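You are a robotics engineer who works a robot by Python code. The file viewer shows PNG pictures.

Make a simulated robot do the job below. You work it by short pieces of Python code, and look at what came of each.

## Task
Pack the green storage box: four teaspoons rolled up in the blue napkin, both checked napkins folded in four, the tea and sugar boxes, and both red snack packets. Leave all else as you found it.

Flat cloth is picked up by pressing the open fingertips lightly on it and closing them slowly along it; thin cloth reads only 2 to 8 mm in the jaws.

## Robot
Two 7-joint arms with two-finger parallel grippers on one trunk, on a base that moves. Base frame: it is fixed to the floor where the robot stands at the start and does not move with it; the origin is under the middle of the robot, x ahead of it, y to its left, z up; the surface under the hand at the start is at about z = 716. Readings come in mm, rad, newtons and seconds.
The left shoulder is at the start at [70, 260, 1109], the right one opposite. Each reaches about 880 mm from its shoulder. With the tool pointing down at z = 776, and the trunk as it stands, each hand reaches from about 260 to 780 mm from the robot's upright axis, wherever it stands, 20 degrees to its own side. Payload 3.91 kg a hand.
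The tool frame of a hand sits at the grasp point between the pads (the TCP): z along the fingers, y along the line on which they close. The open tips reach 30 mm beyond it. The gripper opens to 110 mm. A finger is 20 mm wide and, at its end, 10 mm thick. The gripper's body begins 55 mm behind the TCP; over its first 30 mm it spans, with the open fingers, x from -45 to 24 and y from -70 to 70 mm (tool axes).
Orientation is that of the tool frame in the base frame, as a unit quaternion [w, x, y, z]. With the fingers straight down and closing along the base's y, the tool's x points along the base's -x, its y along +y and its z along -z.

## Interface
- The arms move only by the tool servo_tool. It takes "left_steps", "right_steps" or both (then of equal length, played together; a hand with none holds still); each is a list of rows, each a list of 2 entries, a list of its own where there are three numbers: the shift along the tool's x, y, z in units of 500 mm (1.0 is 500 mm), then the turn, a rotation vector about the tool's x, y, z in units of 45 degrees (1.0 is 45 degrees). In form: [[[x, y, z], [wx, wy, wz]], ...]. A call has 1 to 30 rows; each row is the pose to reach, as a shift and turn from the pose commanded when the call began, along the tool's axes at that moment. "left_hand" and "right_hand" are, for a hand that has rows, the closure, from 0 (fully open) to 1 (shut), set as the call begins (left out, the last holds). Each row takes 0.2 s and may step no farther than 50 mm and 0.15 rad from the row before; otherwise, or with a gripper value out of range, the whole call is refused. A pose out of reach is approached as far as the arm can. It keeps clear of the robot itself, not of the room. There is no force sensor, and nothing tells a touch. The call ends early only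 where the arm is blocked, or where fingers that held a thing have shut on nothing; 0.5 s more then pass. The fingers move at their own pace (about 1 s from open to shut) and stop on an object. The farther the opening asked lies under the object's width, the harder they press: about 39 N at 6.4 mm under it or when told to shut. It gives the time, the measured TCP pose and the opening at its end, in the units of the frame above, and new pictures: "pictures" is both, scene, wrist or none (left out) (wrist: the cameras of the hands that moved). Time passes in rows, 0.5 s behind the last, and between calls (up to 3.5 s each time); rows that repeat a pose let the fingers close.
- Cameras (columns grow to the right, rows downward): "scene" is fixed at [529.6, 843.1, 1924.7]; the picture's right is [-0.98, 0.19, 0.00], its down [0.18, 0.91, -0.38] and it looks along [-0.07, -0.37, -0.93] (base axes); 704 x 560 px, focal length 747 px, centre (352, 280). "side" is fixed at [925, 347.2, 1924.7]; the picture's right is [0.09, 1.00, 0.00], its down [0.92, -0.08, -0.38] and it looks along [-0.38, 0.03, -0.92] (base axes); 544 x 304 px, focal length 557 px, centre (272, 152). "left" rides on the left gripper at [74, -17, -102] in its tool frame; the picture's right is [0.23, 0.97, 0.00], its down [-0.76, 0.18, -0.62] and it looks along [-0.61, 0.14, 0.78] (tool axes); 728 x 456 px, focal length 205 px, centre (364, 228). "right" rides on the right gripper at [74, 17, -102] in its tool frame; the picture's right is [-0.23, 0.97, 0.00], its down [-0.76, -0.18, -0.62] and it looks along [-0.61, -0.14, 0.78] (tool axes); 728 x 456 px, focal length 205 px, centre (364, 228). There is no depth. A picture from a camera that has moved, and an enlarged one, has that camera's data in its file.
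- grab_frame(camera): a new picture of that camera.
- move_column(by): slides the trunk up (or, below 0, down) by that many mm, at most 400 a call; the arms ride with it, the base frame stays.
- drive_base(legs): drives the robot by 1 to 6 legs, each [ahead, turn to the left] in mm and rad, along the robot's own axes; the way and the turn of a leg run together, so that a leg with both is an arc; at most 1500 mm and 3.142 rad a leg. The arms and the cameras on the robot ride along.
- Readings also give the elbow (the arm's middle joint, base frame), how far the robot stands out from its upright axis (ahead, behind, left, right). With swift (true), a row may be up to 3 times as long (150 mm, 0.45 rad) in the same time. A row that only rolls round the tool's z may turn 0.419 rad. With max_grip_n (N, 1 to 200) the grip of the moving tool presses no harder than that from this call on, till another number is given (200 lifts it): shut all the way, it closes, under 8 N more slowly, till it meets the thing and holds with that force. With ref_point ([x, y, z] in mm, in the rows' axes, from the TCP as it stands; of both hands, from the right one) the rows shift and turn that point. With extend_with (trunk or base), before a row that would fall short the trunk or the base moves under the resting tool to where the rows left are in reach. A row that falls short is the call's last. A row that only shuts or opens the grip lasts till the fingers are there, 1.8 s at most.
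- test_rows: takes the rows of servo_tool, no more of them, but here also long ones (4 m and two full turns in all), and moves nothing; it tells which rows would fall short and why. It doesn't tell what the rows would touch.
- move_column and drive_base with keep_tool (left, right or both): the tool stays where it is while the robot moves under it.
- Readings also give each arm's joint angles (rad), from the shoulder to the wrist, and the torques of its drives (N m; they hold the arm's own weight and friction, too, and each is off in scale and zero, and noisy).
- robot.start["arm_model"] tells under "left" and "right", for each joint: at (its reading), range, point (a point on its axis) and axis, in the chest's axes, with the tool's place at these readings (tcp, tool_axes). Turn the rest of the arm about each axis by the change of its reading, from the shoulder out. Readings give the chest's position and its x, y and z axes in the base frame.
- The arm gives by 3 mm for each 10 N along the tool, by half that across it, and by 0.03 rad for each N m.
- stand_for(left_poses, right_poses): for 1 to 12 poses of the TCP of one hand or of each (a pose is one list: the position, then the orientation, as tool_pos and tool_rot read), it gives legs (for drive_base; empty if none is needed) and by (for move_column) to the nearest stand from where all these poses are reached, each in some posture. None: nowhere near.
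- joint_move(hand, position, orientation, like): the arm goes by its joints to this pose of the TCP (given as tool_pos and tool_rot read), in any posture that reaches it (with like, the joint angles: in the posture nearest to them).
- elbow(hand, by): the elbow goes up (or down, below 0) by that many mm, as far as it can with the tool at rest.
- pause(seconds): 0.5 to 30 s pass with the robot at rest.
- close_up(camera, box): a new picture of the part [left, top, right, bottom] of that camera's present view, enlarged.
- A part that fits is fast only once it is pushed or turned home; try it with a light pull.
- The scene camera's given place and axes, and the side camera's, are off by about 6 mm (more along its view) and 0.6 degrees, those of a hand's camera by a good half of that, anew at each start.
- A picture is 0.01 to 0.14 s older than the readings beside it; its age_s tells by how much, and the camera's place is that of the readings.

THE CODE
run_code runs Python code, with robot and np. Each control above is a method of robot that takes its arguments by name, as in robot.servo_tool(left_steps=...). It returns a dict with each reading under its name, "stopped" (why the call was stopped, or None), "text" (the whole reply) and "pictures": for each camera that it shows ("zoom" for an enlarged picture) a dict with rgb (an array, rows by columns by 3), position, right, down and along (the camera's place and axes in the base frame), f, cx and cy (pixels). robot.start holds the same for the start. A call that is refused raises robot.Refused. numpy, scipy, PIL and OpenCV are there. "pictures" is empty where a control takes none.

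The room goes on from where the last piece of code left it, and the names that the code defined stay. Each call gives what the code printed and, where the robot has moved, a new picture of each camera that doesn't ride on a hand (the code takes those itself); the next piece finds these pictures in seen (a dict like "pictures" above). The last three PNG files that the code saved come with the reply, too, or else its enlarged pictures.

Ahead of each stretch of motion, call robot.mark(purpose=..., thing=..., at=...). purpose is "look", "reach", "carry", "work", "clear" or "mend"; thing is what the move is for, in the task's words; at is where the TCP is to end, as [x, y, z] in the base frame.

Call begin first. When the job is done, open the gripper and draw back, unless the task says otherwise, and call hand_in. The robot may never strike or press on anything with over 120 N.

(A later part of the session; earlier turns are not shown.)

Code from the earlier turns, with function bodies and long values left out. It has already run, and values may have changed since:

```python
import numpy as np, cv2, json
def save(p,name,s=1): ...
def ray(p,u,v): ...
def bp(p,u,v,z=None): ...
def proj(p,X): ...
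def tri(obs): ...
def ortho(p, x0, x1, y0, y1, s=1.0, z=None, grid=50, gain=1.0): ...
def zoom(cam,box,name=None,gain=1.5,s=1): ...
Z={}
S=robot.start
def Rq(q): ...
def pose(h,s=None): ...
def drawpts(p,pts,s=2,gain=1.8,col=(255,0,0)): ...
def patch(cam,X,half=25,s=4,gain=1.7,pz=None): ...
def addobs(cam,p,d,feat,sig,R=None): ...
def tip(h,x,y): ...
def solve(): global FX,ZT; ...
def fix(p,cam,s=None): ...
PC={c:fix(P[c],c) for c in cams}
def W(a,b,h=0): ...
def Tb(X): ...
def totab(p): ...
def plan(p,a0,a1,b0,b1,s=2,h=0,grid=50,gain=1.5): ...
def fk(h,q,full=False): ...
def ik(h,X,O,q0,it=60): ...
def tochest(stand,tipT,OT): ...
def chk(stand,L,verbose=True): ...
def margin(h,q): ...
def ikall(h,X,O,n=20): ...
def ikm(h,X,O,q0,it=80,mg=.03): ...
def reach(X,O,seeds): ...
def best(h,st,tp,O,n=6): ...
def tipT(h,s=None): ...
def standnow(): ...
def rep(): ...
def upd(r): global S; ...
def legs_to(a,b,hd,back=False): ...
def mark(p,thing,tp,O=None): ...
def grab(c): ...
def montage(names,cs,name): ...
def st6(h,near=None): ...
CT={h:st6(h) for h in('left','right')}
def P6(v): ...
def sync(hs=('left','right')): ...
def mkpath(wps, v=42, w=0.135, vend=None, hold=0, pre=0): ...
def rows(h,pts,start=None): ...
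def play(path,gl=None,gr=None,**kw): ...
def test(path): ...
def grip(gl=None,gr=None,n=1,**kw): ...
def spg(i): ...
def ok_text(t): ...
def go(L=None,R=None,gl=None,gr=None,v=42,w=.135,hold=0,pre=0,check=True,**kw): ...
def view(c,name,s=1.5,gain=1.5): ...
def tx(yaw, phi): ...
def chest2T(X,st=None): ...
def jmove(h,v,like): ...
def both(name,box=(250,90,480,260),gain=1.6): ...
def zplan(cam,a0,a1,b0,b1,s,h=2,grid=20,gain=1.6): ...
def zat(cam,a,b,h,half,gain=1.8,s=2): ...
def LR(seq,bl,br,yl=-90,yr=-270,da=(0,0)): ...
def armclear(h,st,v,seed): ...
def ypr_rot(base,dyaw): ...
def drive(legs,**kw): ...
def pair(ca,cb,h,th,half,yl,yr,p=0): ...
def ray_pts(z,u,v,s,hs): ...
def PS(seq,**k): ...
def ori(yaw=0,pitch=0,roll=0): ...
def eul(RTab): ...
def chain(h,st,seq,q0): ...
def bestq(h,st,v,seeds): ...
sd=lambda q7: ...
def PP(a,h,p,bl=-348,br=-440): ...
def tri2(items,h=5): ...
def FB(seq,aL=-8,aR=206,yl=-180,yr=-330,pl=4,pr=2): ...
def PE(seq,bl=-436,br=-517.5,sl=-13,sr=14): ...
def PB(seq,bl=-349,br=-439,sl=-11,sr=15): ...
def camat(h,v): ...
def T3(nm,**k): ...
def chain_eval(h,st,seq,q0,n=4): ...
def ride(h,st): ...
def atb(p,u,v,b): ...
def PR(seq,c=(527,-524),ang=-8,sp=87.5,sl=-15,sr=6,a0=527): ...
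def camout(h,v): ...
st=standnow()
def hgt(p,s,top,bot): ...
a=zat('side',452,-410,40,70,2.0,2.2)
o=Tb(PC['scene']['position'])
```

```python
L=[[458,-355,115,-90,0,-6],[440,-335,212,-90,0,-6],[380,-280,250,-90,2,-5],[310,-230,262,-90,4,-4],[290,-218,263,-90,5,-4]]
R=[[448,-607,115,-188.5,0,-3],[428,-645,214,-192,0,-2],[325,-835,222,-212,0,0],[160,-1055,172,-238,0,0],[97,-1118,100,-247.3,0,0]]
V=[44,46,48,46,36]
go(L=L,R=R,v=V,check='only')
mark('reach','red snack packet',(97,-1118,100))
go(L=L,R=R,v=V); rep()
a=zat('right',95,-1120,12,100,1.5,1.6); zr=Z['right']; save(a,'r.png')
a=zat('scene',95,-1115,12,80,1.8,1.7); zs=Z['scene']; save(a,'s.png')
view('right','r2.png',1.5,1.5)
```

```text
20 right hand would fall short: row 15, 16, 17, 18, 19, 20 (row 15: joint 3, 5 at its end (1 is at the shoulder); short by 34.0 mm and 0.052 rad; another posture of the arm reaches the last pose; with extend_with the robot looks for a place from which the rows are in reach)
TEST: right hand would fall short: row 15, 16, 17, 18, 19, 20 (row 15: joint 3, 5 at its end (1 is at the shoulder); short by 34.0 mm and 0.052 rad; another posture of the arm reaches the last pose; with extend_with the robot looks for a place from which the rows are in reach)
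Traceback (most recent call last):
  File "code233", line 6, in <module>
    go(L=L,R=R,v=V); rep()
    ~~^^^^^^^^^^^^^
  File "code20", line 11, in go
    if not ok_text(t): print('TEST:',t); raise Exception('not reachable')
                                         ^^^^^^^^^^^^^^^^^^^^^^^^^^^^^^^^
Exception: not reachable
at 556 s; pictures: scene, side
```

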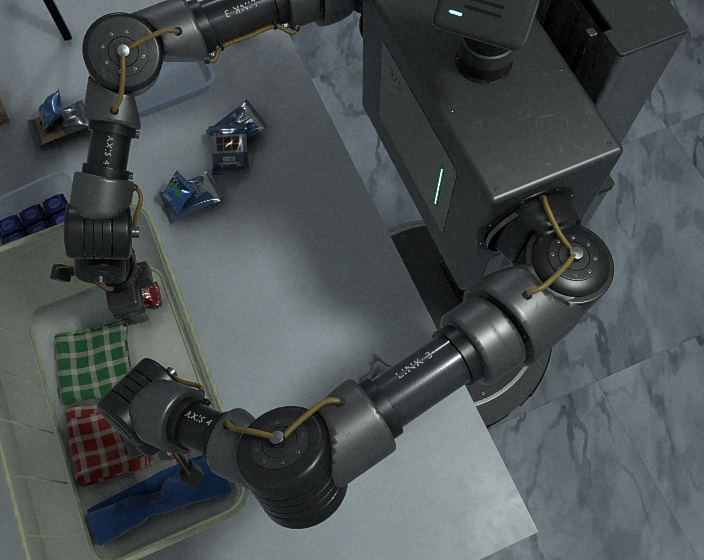

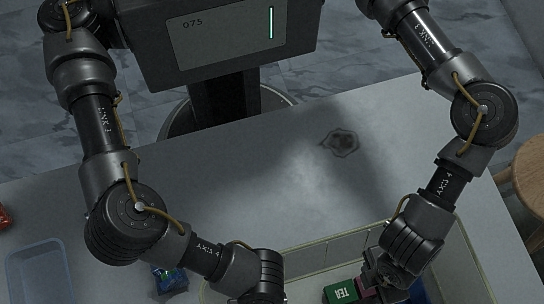

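```python
head=[[448,-607,115,-188.5,0,-3],[428,-645,210,-192,0,-2]]
opts={
'low':[[345,-830,190,-210,0,0],[200,-1050,120,-235,0,0],[97,-1118,80,-247.3,0,0],[95,-1120,4,-247.3,0,0]],
'wide':[[385,-860,200,-210,0,0],[240,-1090,130,-235,0,0],[100,-1120,80,-247.3,0,0],[95,-1120,4,-247.3,0,0]],
'lean':[[345,-830,195,-210,8,-6],[200,-1050,130,-235,8,-12],[97,-1118,80,-247.3,4,-10],[95,-1120,4,-247.3,3,-7]],
'other':[[345,-830,195,-150,0,0],[200,-1050,130,-100,0,0],[97,-1118,80,-67.3,0,0],[95,-1120,4,-67.3,0,0]],
}
for k,o in opts.items():
    print(k); go(R=head+o,check='only')
chain('right',st,head+opts['low'],S['right_joint angles'])
```

```text
low
23 right hand would fall short: row 18, 19, 20, 21, 22, 23 (row 18: joint 3, 5 at its end (1 is at the shoulder); short by 42.0 mm and 0.07 rad; another posture of the arm reaches the last pose; with extend_with the robot looks for a place from which the rows are in reach)
wide
24 right hand would fall short: row 19, 20, 21, 22, 23, 24 (row 19: joint 3, 5 at its end (1 is at the shoulder); short by 42.0 mm and 0.07 rad; another posture of the arm reaches the last pose; with extend_with the robot looks for a place from which the rows are in reach)
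lean
23 right hand would fall short: row 17, 18, 19, 20, 21, 22, 23 (row 17: joint 3, 5 at its end (1 is at the shoulder); short by 19.0 mm and 0.035 rad; another posture of the arm reaches the last pose; with extend_with the robot looks for a place from which the rows are in reach)
other
25 right hand would fall short: row 18, 19, 20, 21, 22, 23, 24, 25 (row 18: joint 3, 5 at its end (1 is at the shoulder); short by 17.0 mm and 0.07 rad; another posture of the arm reaches the last pose; with extend_with the robot looks for a place from which the rows are in reach)
    [448.0, -607.0, 115.0, -188.0, 0.0, -3.0] [1.86, 0.05, -2.1, 1.34, -1.19, 0.38, -0.14] 0.0 0.28 elb [300.0, -768.0, 485.0] w [420.0, -583.0, 406.0]
    [428.0, -645.0, 210.0, -192.0, 0.0, -2.0] [2.04, 0.19, -2.02, 1.5, -1.29, 0.47, -0.09] 0.0 0.18 elb [274.0, -819.0, 549.0] w [394.0, -625.0, 498.0]
    [345.0, -830.0, 190.0, -210.0, 0.0, 0.0] [2.1, 0.75, -2.04, 1.99, -1.33, 0.31, 0.14] 0.0 0.14 elb [196.0, -1013.0, 528.0] w [323.0, -821.0, 484.0]
    [200.0, -1050.0, 120.0, -235.0, 0.0, 0.0] [2.46, 1.4, -2.54, 2.09, -1.44, 0.08, 0.01] 16.5 0.03 elb [4.0, -1146.0, 438.0] w [210.0, -1039.0, 408.0]
    [97.0, -1118.0, 80.0, -247.0, 0.0, 0.0] [1.04, 1.85, -1.27, 2.1, -1.31, 0.01, -0.12] 0.0 0.16 elb [-127.0, -1149.0, 437.0] w [97.0, -1117.0, 378.0]
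    [95.0, -1120.0, 4.0, -247.0, 0.0, 0.0] [0.97, 1.77, -1.5, 2.01, -1.05, -0.11, -0.18] 0.0 0.41 elb [-104.0, -1154.0, 418.0] w [97.0, -1128.0, 301.0]
at 556 s; pictures: scene, side
```

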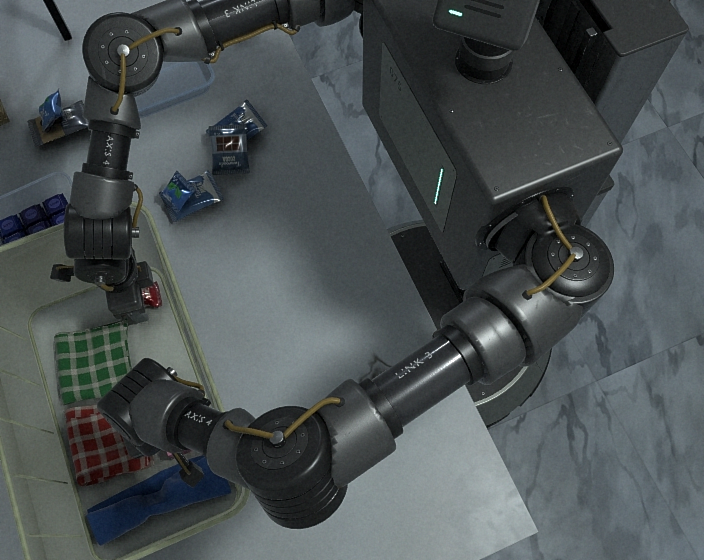

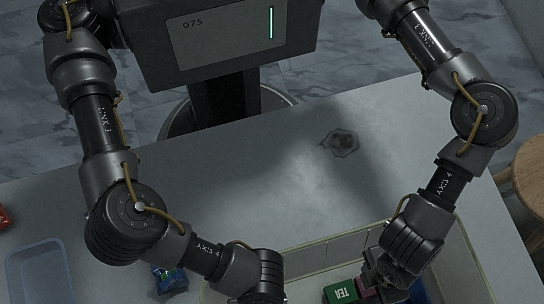

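```python
s0=standnow()
def rot_about(v,dh):
    d_=np.radians(dh); x=np.array(v[:2])-s0[:2]; x=np.array([[np.cos(d_),-np.sin(d_)],[np.sin(d_),np.cos(d_)]])@x+s0[:2]; return [*x,v[2]]+ypr_rot(v[3:],dh)
top=[415,-690,215,-200,0,-1]
q=chain_eval('right',s0,[head[0],top],S['right_joint angles'])[2][-1]
for dh in (-15,-20,-25,-30,-35):
    s1=(s0[0],s0[1],s0[2]+dh,s0[3]); v=rot_about(top,dh)
    E,M,Q=chain_eval('right',s1,[v,[150,-1080,150,-243,0,0],[97,-1118,85,-247.3,0,0],[95,-1120,4,-247.3,0,0]],q); print(dh,np.round(v),E,M,Q[-2].round(2))
```

```text
-15 [ 351. -827.  215. -215.   -0.   -1.] [0.0, 0.3, 0.0, 0.0] [0.16, 0.04, 0.1, 0.24] [ 2.09  1.34 -2.25  1.99 -1.37  0.03 -0.04]
-20 [ 322. -869.  215. -220.   -0.   -1.] [0.0, 0.1, 0.0, 0.0] [0.16, 0.11, 0.18, 0.29] [ 2.01  1.17 -2.23  1.93 -1.28  0.07 -0.03]
-25 [ 290. -907.  215. -225.   -0.   -1.] [0.0, 0.0, 0.0, 0.0] [0.16, 0.16, 0.24, 0.32] [ 1.96  1.02 -2.21  1.86 -1.23  0.11 -0.03]
-30 [ 254. -943.  215. -230.   -1.   -1.] [0.0, 0.0, 0.0, 0.0] [0.16, 0.2, 0.28, 0.35] [ 1.92  0.87 -2.19  1.78 -1.19  0.14 -0.05]
-35 [ 215. -976.  215. -235.   -1.   -1.] [0.0, 0.0, 0.0, 0.0] [0.16, 0.23, 0.3, 0.37] [ 1.88  0.73 -2.17  1.69 -1.16  0.18 -0.07]
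at 556 s; pictures: none, as the robot has not moved
```

```python
L=[[458,-355,115,-90,0,-6],[435,-332,215,-90,1,-6],[345,-275,262,-90,4,-5]]
R=[[448,-607,115,-188.5,0,-3],[440,-625,200,-191,0,-2],[410,-700,220,-201,0,-1]]
mark('clear','sugar box and red snack packet',(410,-700,220))
go(L=L,R=R,v=44)
mark('reach','red snack packet',(97,-1118,90))
drive([[0,np.radians(-30)]])
R=[[150,-1075,160,-243,0,0],[97,-1118,90,-247.3,0,0]]
go(R=R,gr=80,v=[46,36]); rep()
a=zat('right',95,-1120,12,95,1.5,1.6); zr=Z['right']; save(a,'r.png')
a=zat('scene',95,-1115,12,80,1.8,1.7); zs=Z['scene']; save(a,'s.png')
view('right','r2.png',1.5,1.5)
```

```text
t 561.0 stopped None stand [-137.6 -516.9  -29.5 1105.2]
  left tip [ 401.7 -546.5  261.9] ypr [-119.6    0.9   -6.2] gap 58.0 cmd-meas [0. 0. 0.] q [ 2.27  0.64 -2.03  2.03 -1.2   0.44  1.37]
  right tip [ 248.4 -947.4  219.2] ypr [129.5  -0.4  -0.9] gap 57.1 cmd-meas [-0. -0.  0.] q [ 2.11  0.34 -2.07  1.67 -1.24  0.47  0.07]
t 563.0 stopped None stand [-137.5 -516.5  -29.5 1104.5]
  left tip [ 401.9 -546.   261.5] ypr [-119.6    0.9   -6.2] gap 58.0 cmd-meas [-0.1 -0.5  0.4] q [ 2.27  0.64 -2.03  2.03 -1.21  0.44  1.37]
  right tip [   96.9 -1118.4    89.8] ypr [ 1.128e+02 -1.000e-01 -2.000e-01] gap 80.2 cmd-meas [0.  0.2 0.2] q [ 1.94  0.88 -2.21  1.8  -1.19  0.15 -0.04]
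at 563 s; pictures: scene, side, r.png, s.png, r2.png
```

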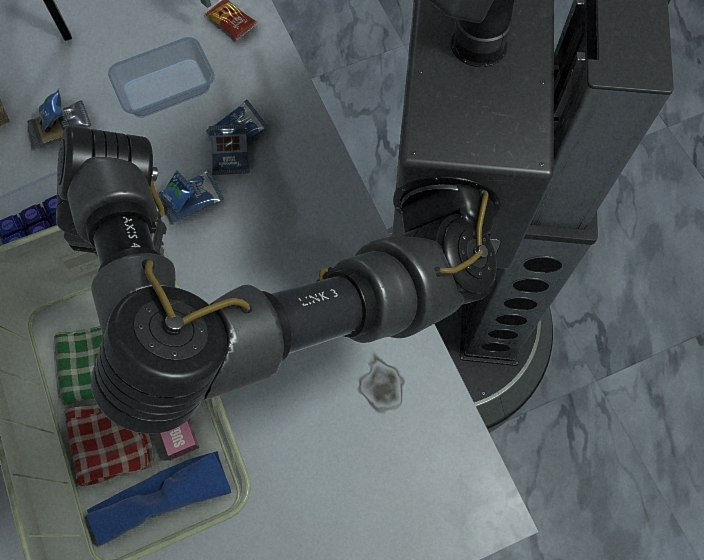

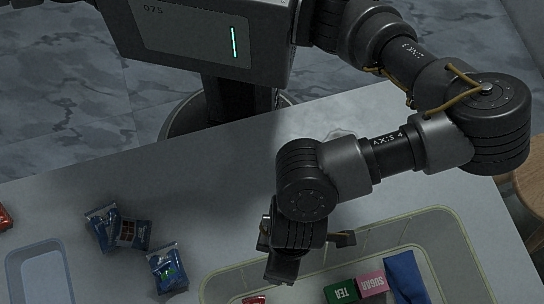

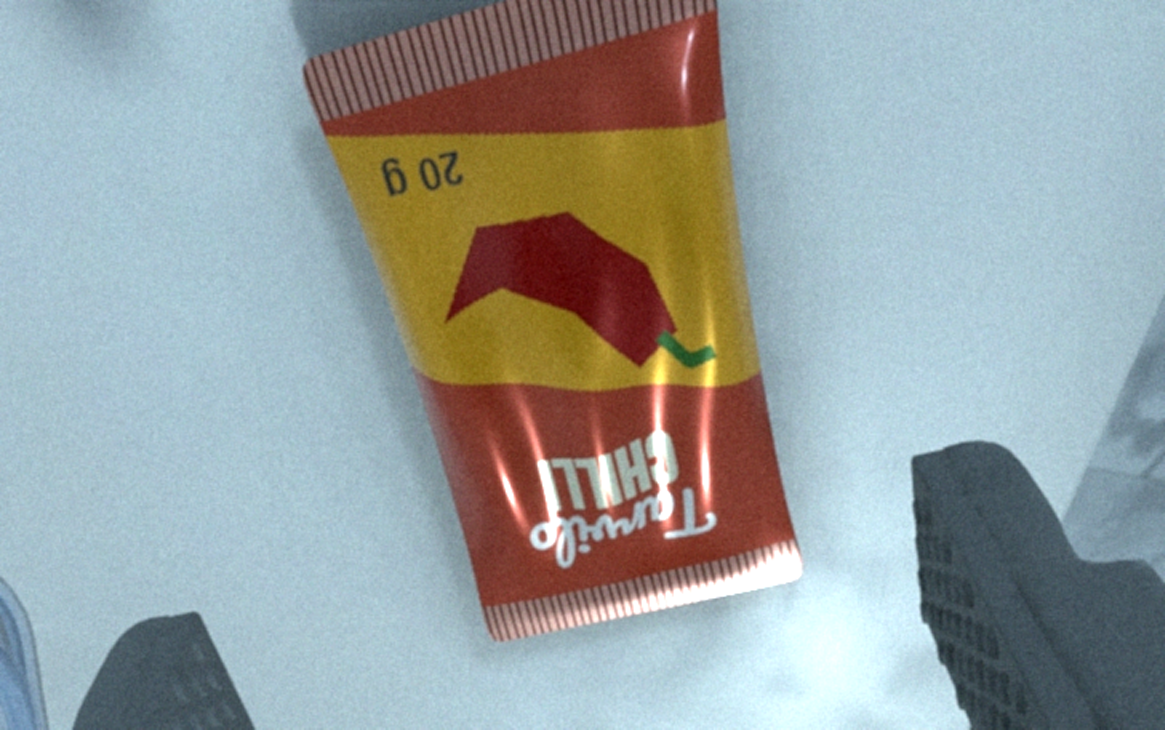

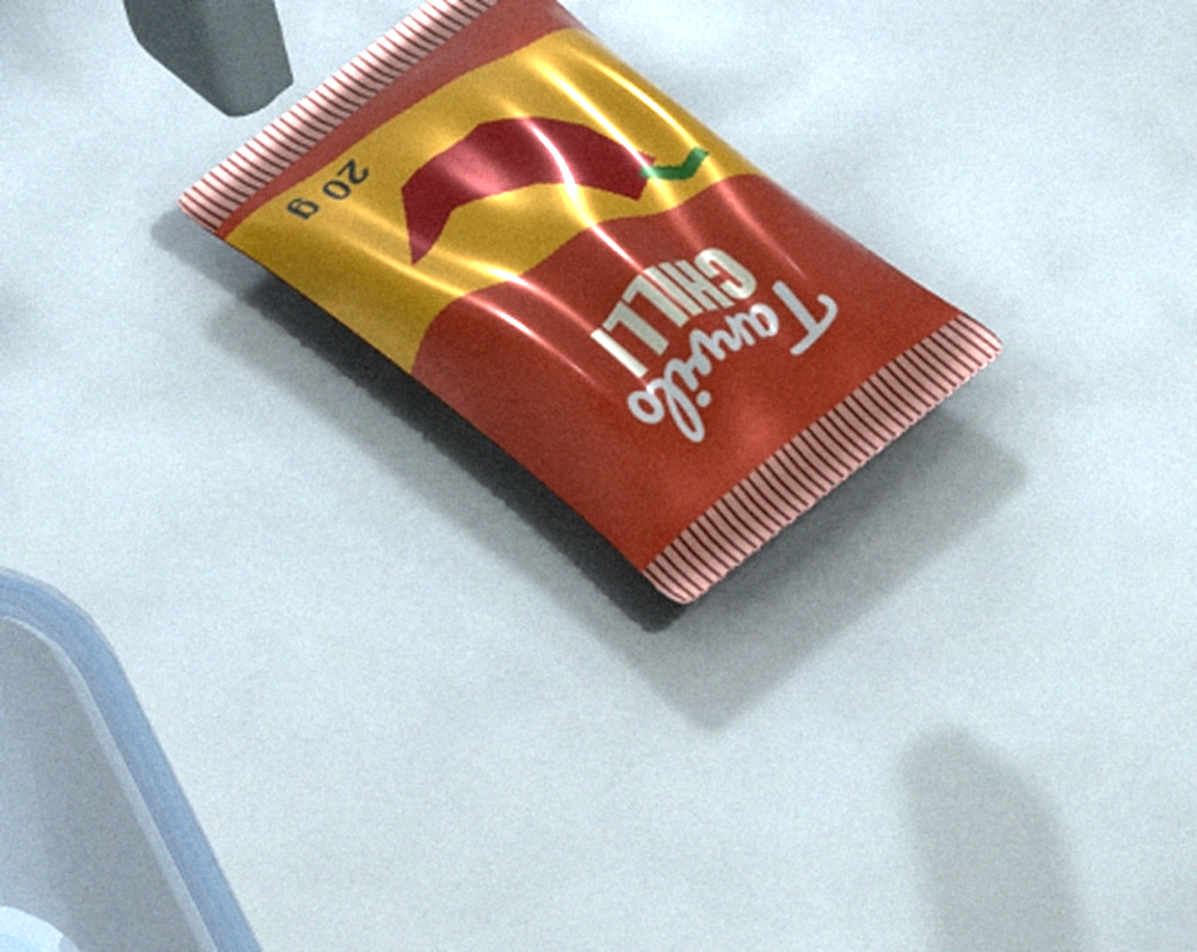

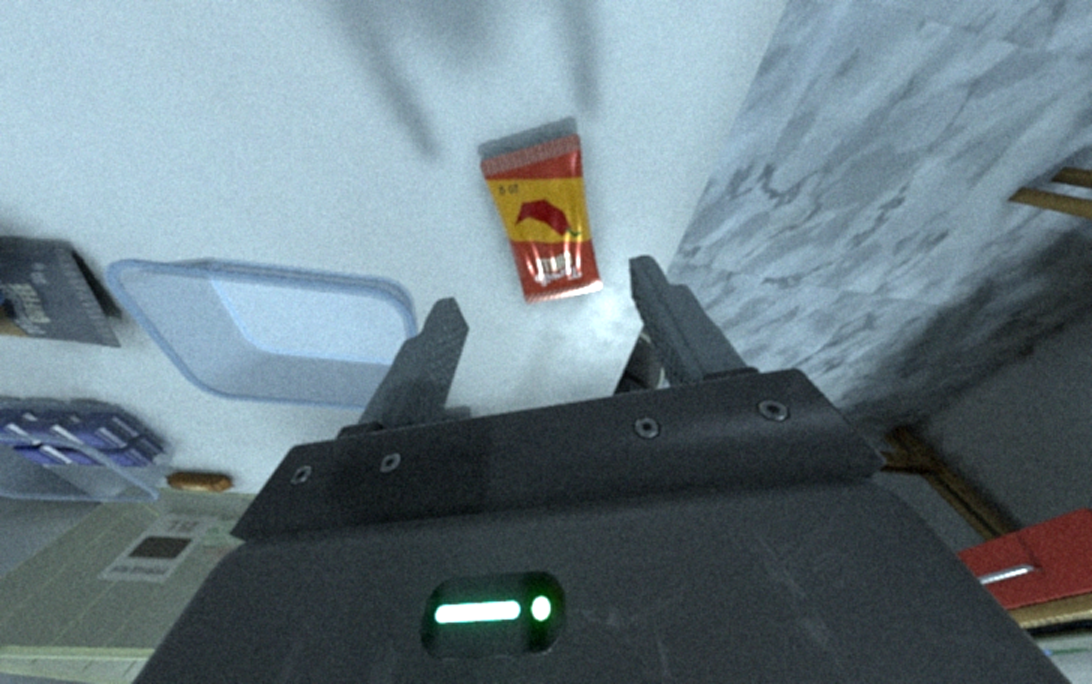

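```python
C=np.array([T3('a',r=(303,65),s=(178,203)),T3('b',r=(495,641),s=(683,604)),T3('c',r=(803,575),s=(1003,346))])
print(((C[0]+C[2])/2).round(1),np.linalg.norm(np.diff(C,axis=0),axis=1).round(1),np.degrees(np.arctan2(*((C[1]-C[2])[1::-1]))),np.degrees(np.arctan2(*((C[0]-C[1])[1::-1]))))
T3('top',r=(640,366),s=(639,199))
view('left','l.png',1.5,1.5)
save(zplan('scene',380,720,-1200,-700,2.2,h=10,gain=1.8,grid=50),'s.png')
```

```text
a [  141.9 -1155.8     9.7] [0.3 0.3]
b [  102.6 -1065.      9.9] [0.2 0.2]
c [   48.5 -1088.3     9.8] [0.1 0.1]
[   95.2 -1122.1     9.8] [98.9 58.9] 23.282330222247854 -66.61719176982494
top [   86.3 -1124.     17.9] [0.4 0.4]
at 563 s; pictures: l.png, s.png
```

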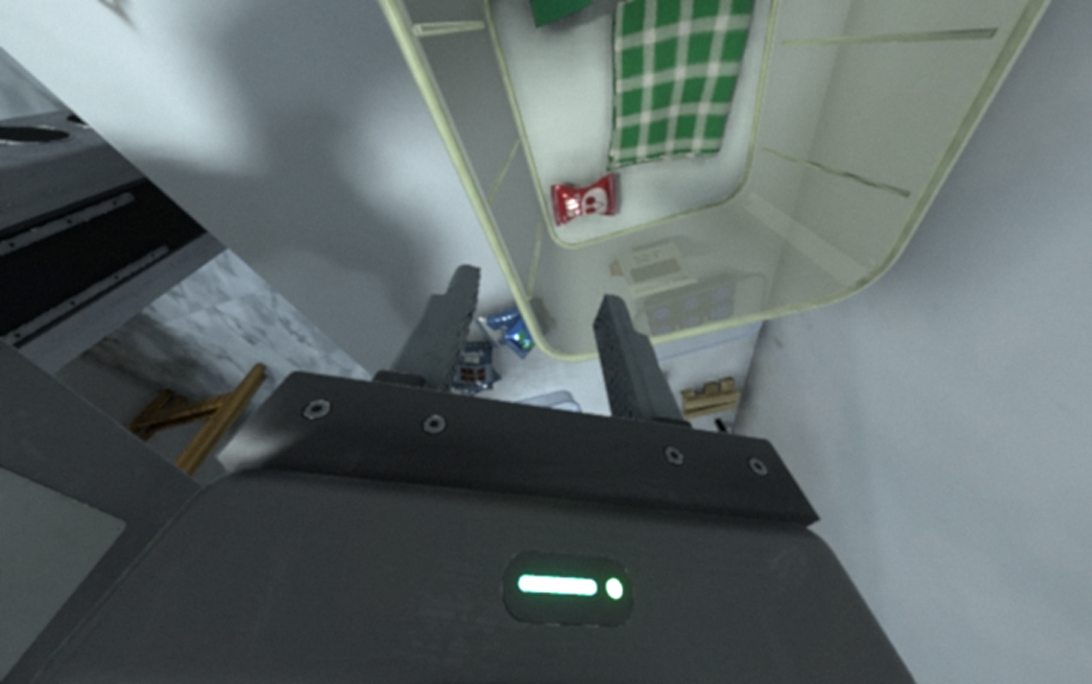

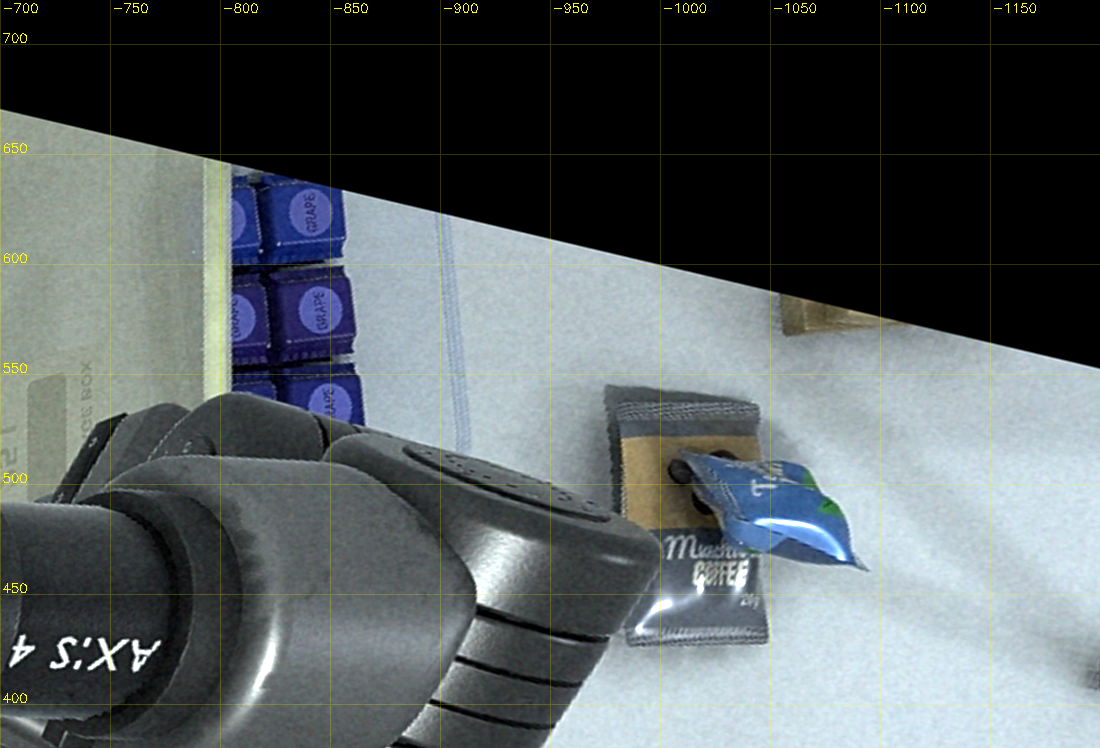

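```python
go(R=[[95.3,-1122,40,-246.7,0,0],[95.2,-1122,3.8,-246.7,0,0]],v=[36,22],check=False)
grip(gr=42,max_grip_n=8); rep()
save(zat('right',95,-1122,12,95,1.5,1.6),'r0.png')
go(R=[[97,-1120,40,-247,0,0]],v=20,check=False); rep()
save(zat('right',97,-1120,45,95,1.5,1.6),'r.png')
```

```text
t 567.5 stopped None stand [-137.6 -516.5  -29.5 1102.8]
  left tip [ 401.8 -546.1  261.9] ypr [-119.6    0.9   -6.2] gap 58.0 cmd-meas [-0.1 -0.4  0. ] q [ 2.27  0.64 -2.03  2.03 -1.21  0.44  1.37]
  right tip [   95.5 -1121.8     4.3] ypr [ 1.131e+02  1.000e-01 -1.000e-01] gap 41.9 cmd-meas [-0.2 -0.2 -0.5] q [ 1.72  0.87 -2.17  1.7  -1.08  0.03 -0.11]
t 568.8 stopped None stand [-137.5 -516.7  -29.5 1102.8]
  left tip [ 401.9 -546.3  261.9] ypr [-119.6    0.9   -6.2] gap 58.0 cmd-meas [-0.2 -0.3  0. ] q [ 2.27  0.64 -2.03  2.03 -1.21  0.44  1.37]
  right tip [   97.1 -1119.8    40.8] ypr [ 1.131e+02  1.000e-01 -1.000e-01] gap 41.8 cmd-meas [-0.  -0.2 -0.8] q [ 1.79  0.89 -2.14  1.75 -1.16  0.07 -0.09]
at 569 s; pictures: scene, side, r0.png, r.png
```

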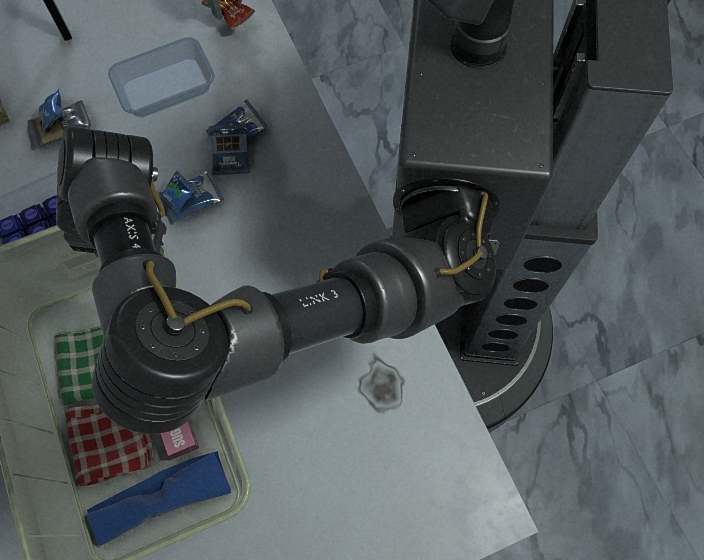

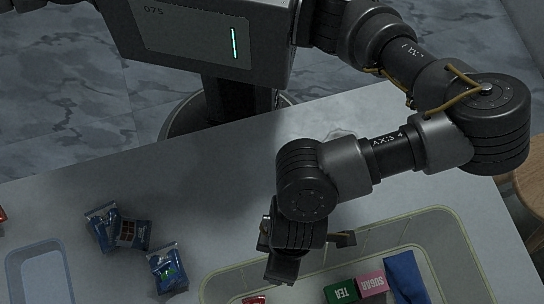

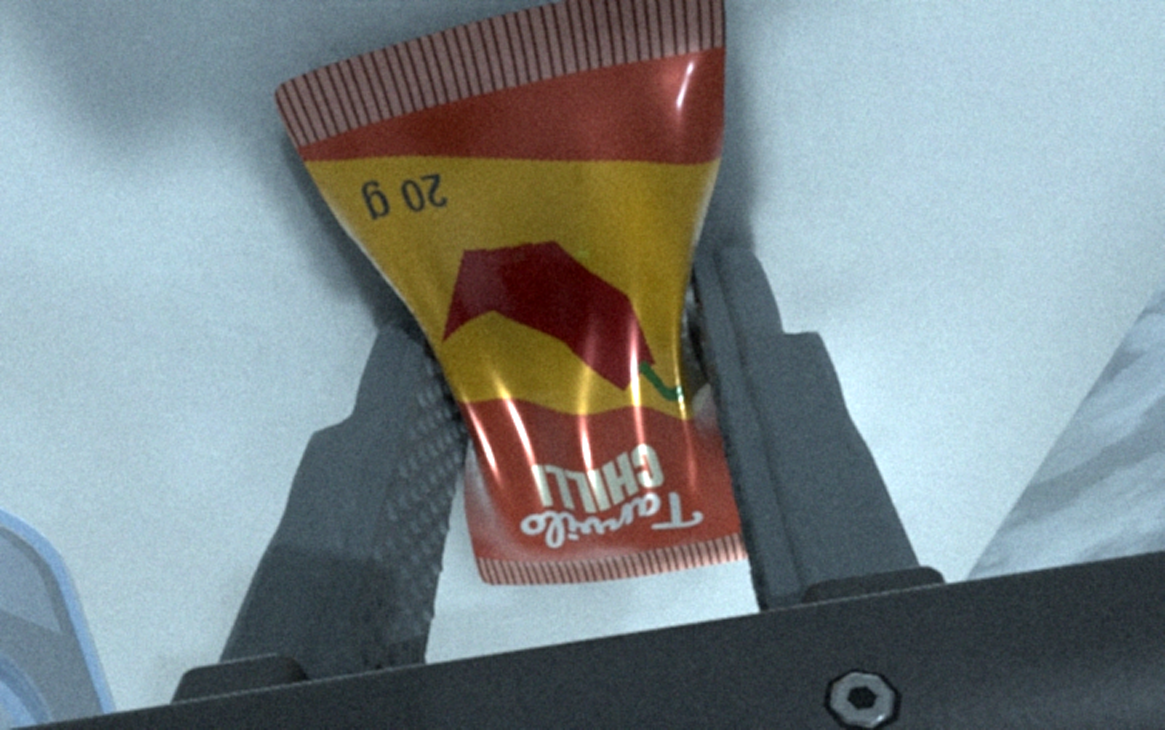

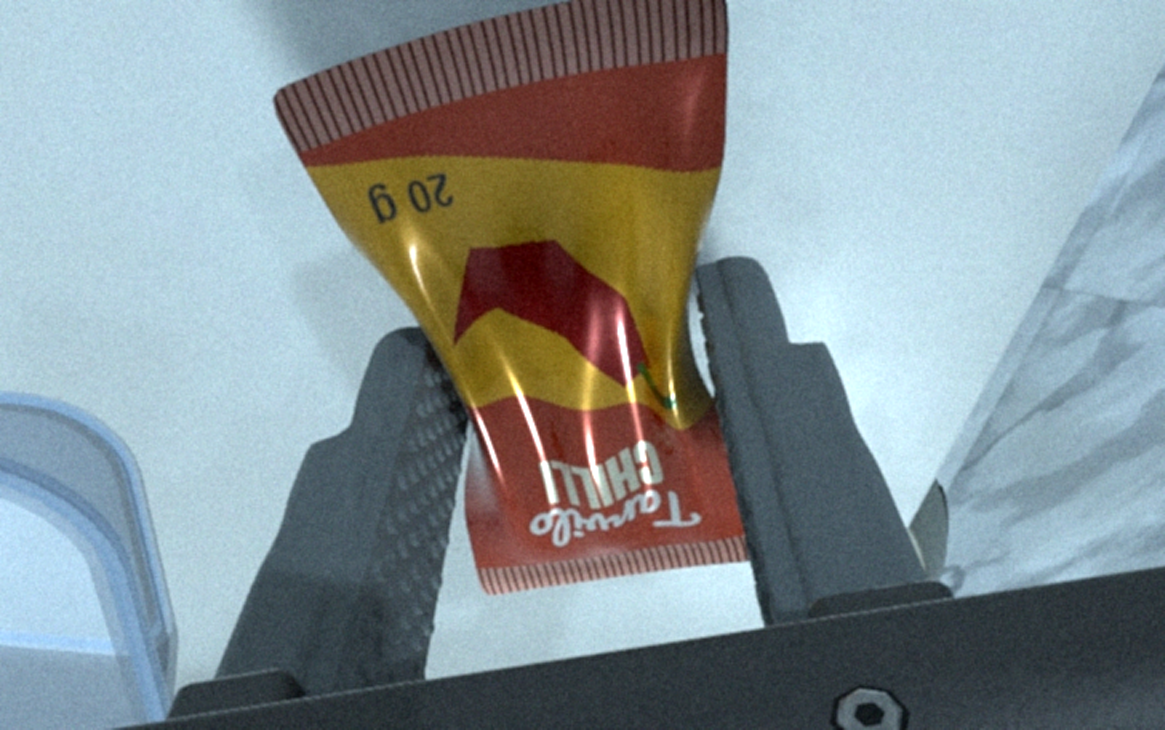

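```python
mark('carry','red snack packet',(451,-518,8))
go(R=[[118,-1100,135,-255,0,0],[210,-990,222,-272,0,0]],gr=36,v=40)
save(zat('right',*CT['right'][:3],95,1.5,1.6),'r0.png')
drive([[0,np.radians(29.5)]])
R=[[432,-620,226,-256,0,0],[449,-530,185,-268,-1,0],[451,-518,80,-270,-2,0],[451,-518,9,-270,-2,0]]
print([armclear('right',standnow(),np.array(v,float),S['right_joint angles'])[3] for v in R],[camout('right',v).tolist() for v in R])
go(R=R,check='only')
save(zat('right',*CT['right'][:3],95,1.5,1.6),'r.png')
save(zplan('scene',350,690,-720,-170,2.0,h=12),'p.png')
```

```text
t 572.8 stopped None stand [-1.3770e+02 -5.1710e+02  3.0000e-01  1.1059e+03]
  left tip [ 345.1 -274.8  262.6] ypr [-89.7   3.9  -5. ] gap 58.0 cmd-meas [0. 0. 0.] q [ 2.27  0.64 -2.03  2.03 -1.21  0.44  1.37]
  right tip [ 398.7 -755.6  221.6] ypr [1.177e+02 2.000e-01 1.000e-01] gap 35.2 cmd-meas [ 0. -0.  0.] q [ 2.14  0.49 -2.1   1.76 -1.24  0.44  0.73]
[101, 87, 82, 85] [[439.0, -722.0, 368.0], [437.0, -632.0, 327.0], [438.0, -619.0, 223.0], [438.0, -619.0, 152.0]]
12 every row is in reach
at 573 s; pictures: scene, side, r0.png, r.png, p.png
```

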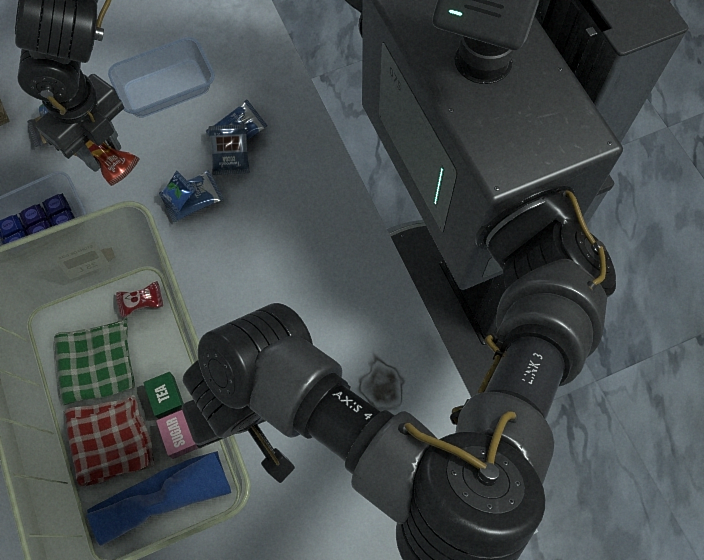

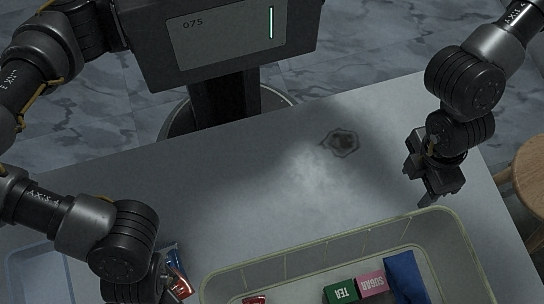

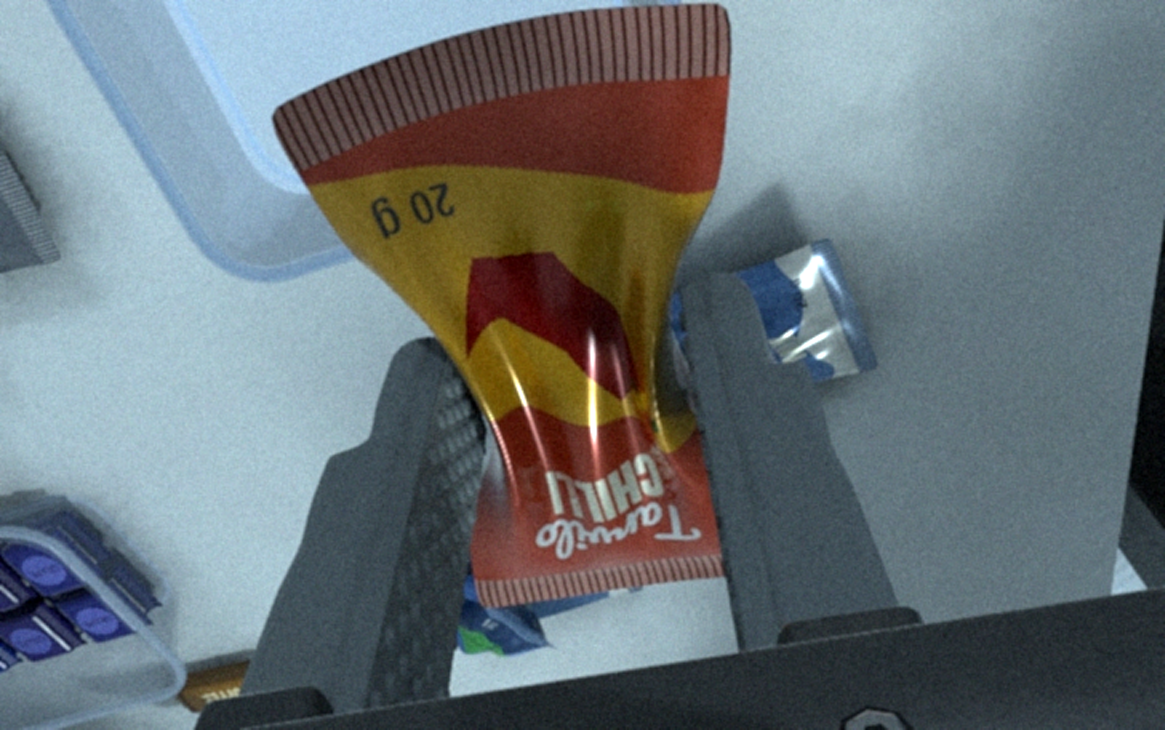

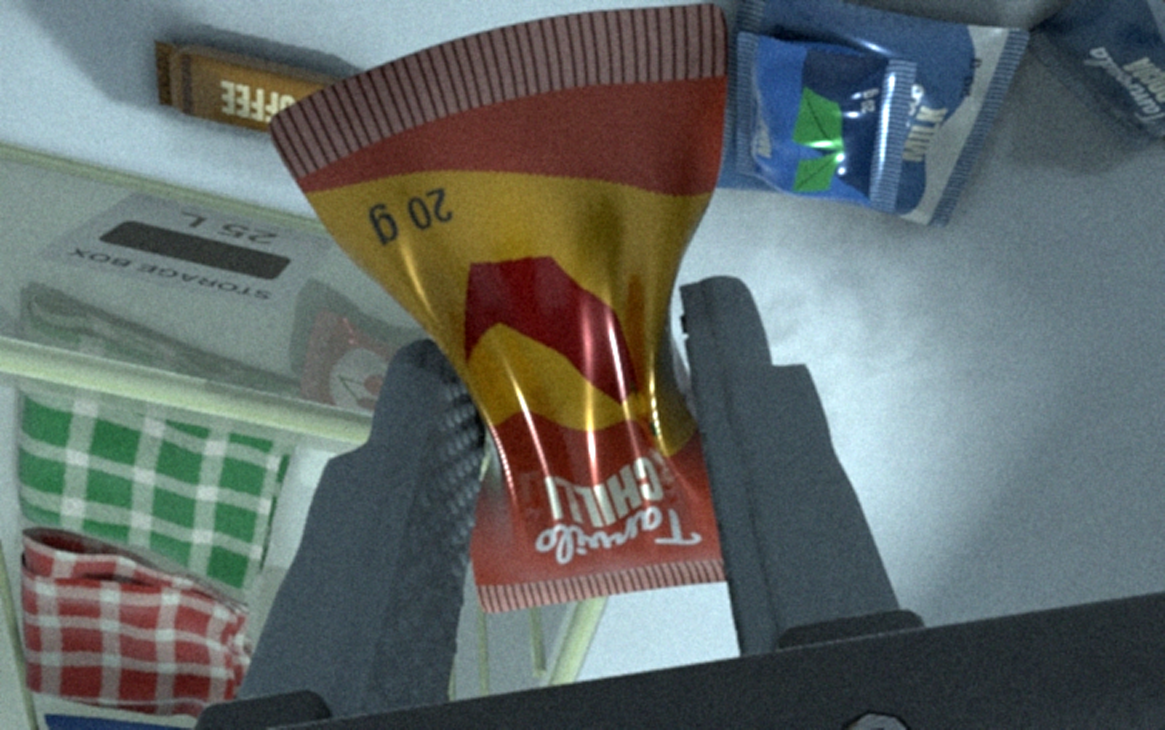

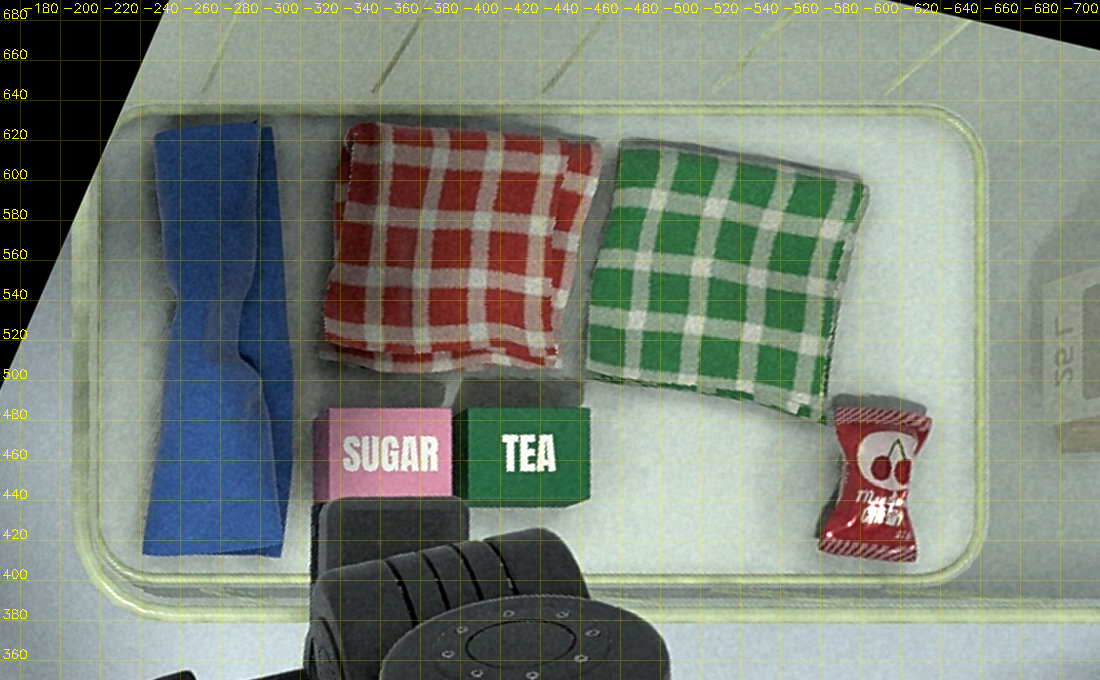

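```python
go(R=R,v=[44,42,40,24],hold=1,check=False); rep()
mark('clear','red snack packet',(330,-720,260))
grip(gr=63,max_grip_n=200)
save(zat('right',451,-518,12,100,1.5,1.6),'r.png')
```

```text
t 575.9 stopped None stand [-1.3790e+02 -5.1630e+02  2.0000e-01  1.1055e+03]
  left tip [ 345.1 -274.3  262.4] ypr [-89.7   4.   -4.9] gap 58.0 cmd-meas [-0.  -0.5  0.2] q [ 2.27  0.64 -2.03  2.03 -1.21  0.44  1.37]
  right tip [ 450.4 -517.6    9.2] ypr [89.8 -2.2 -0.2] gap 35.3 cmd-meas [ 0.5 -0.5 -0.2] q [ 1.62 -0.19 -2.17  0.96 -1.1   0.41  1.23]
at 577 s; pictures: scene, side, r.png
```

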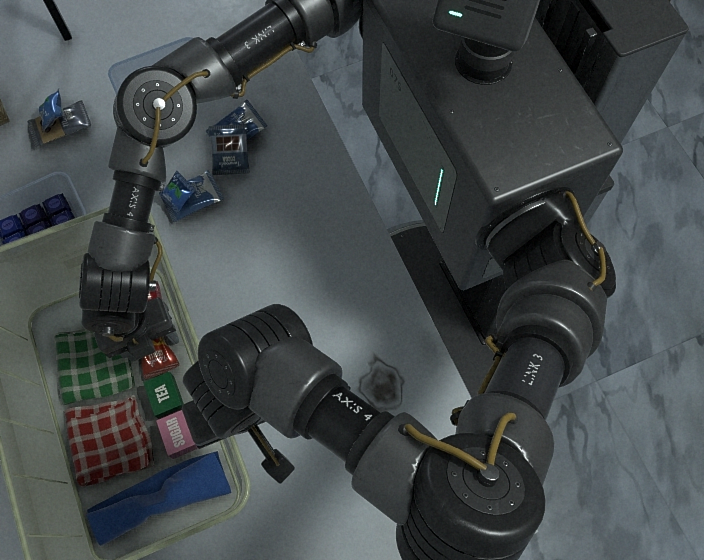

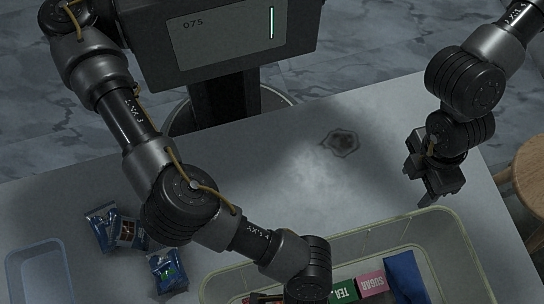

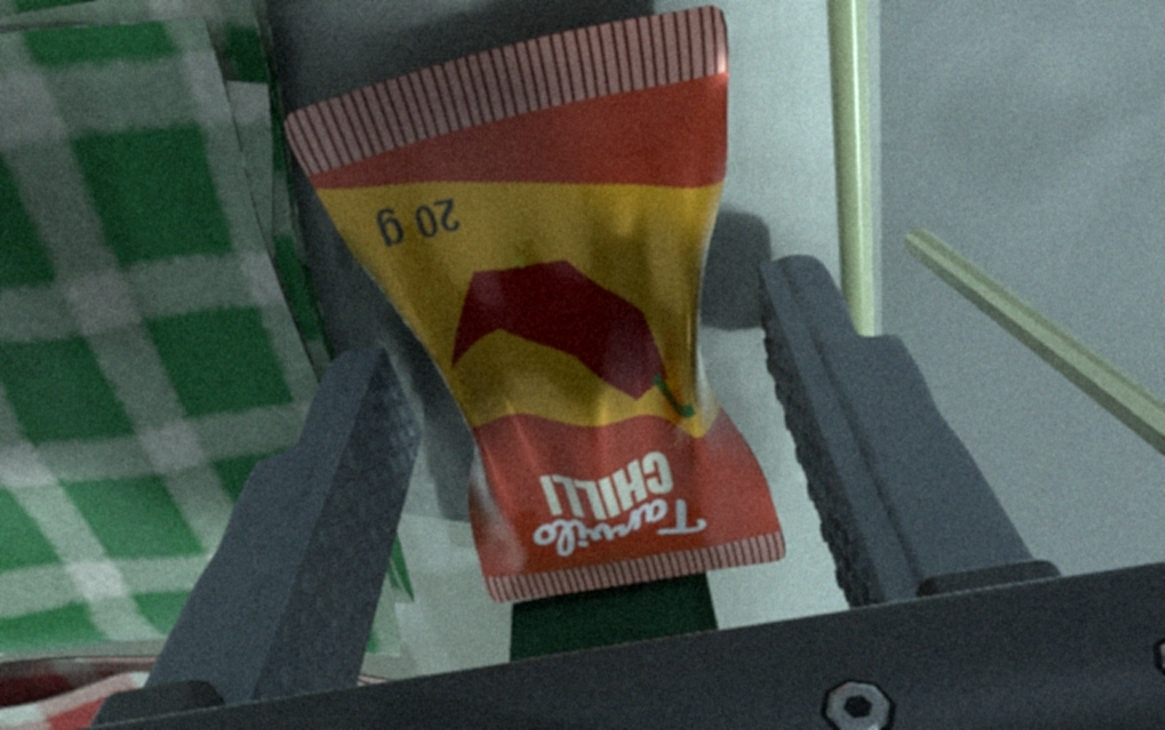

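```python
go(R=[[451,-519,110,-270,-2,0],[440,-545,215,-268,0,0]],v=42)
go(L=[[270,-225,272,-90,5,-5]],R=[[280,-770,265,-260,5,4]],gl=110,gr=110,v=46); rep()
save(zplan('scene',350,690,-720,-170,2.4,h=12),'p.png')
view('scene','s.png',1.6,1.7); view('side','d.png',2,1.7)
```

```text
t 580.7 stopped None stand [-1.3740e+02 -5.1630e+02  2.0000e-01  1.1065e+03]
  left tip [ 270.1 -224.6  271.5] ypr [-90.2   5.2  -5.1] gap 109.4 cmd-meas [ 0.  -0.4  0.5] q [ 2.39  0.86 -2.    2.32 -1.27  0.45  1.44]
  right tip [ 279.5 -769.7  265.4] ypr [100.2   5.1   4.2] gap 109.6 cmd-meas [ 0.5 -0.2 -0.4] q [ 2.32  0.75 -1.94  2.31 -1.25  0.42  1.38]
at 581 s; pictures: scene, side, p.png, s.png, d.png
```

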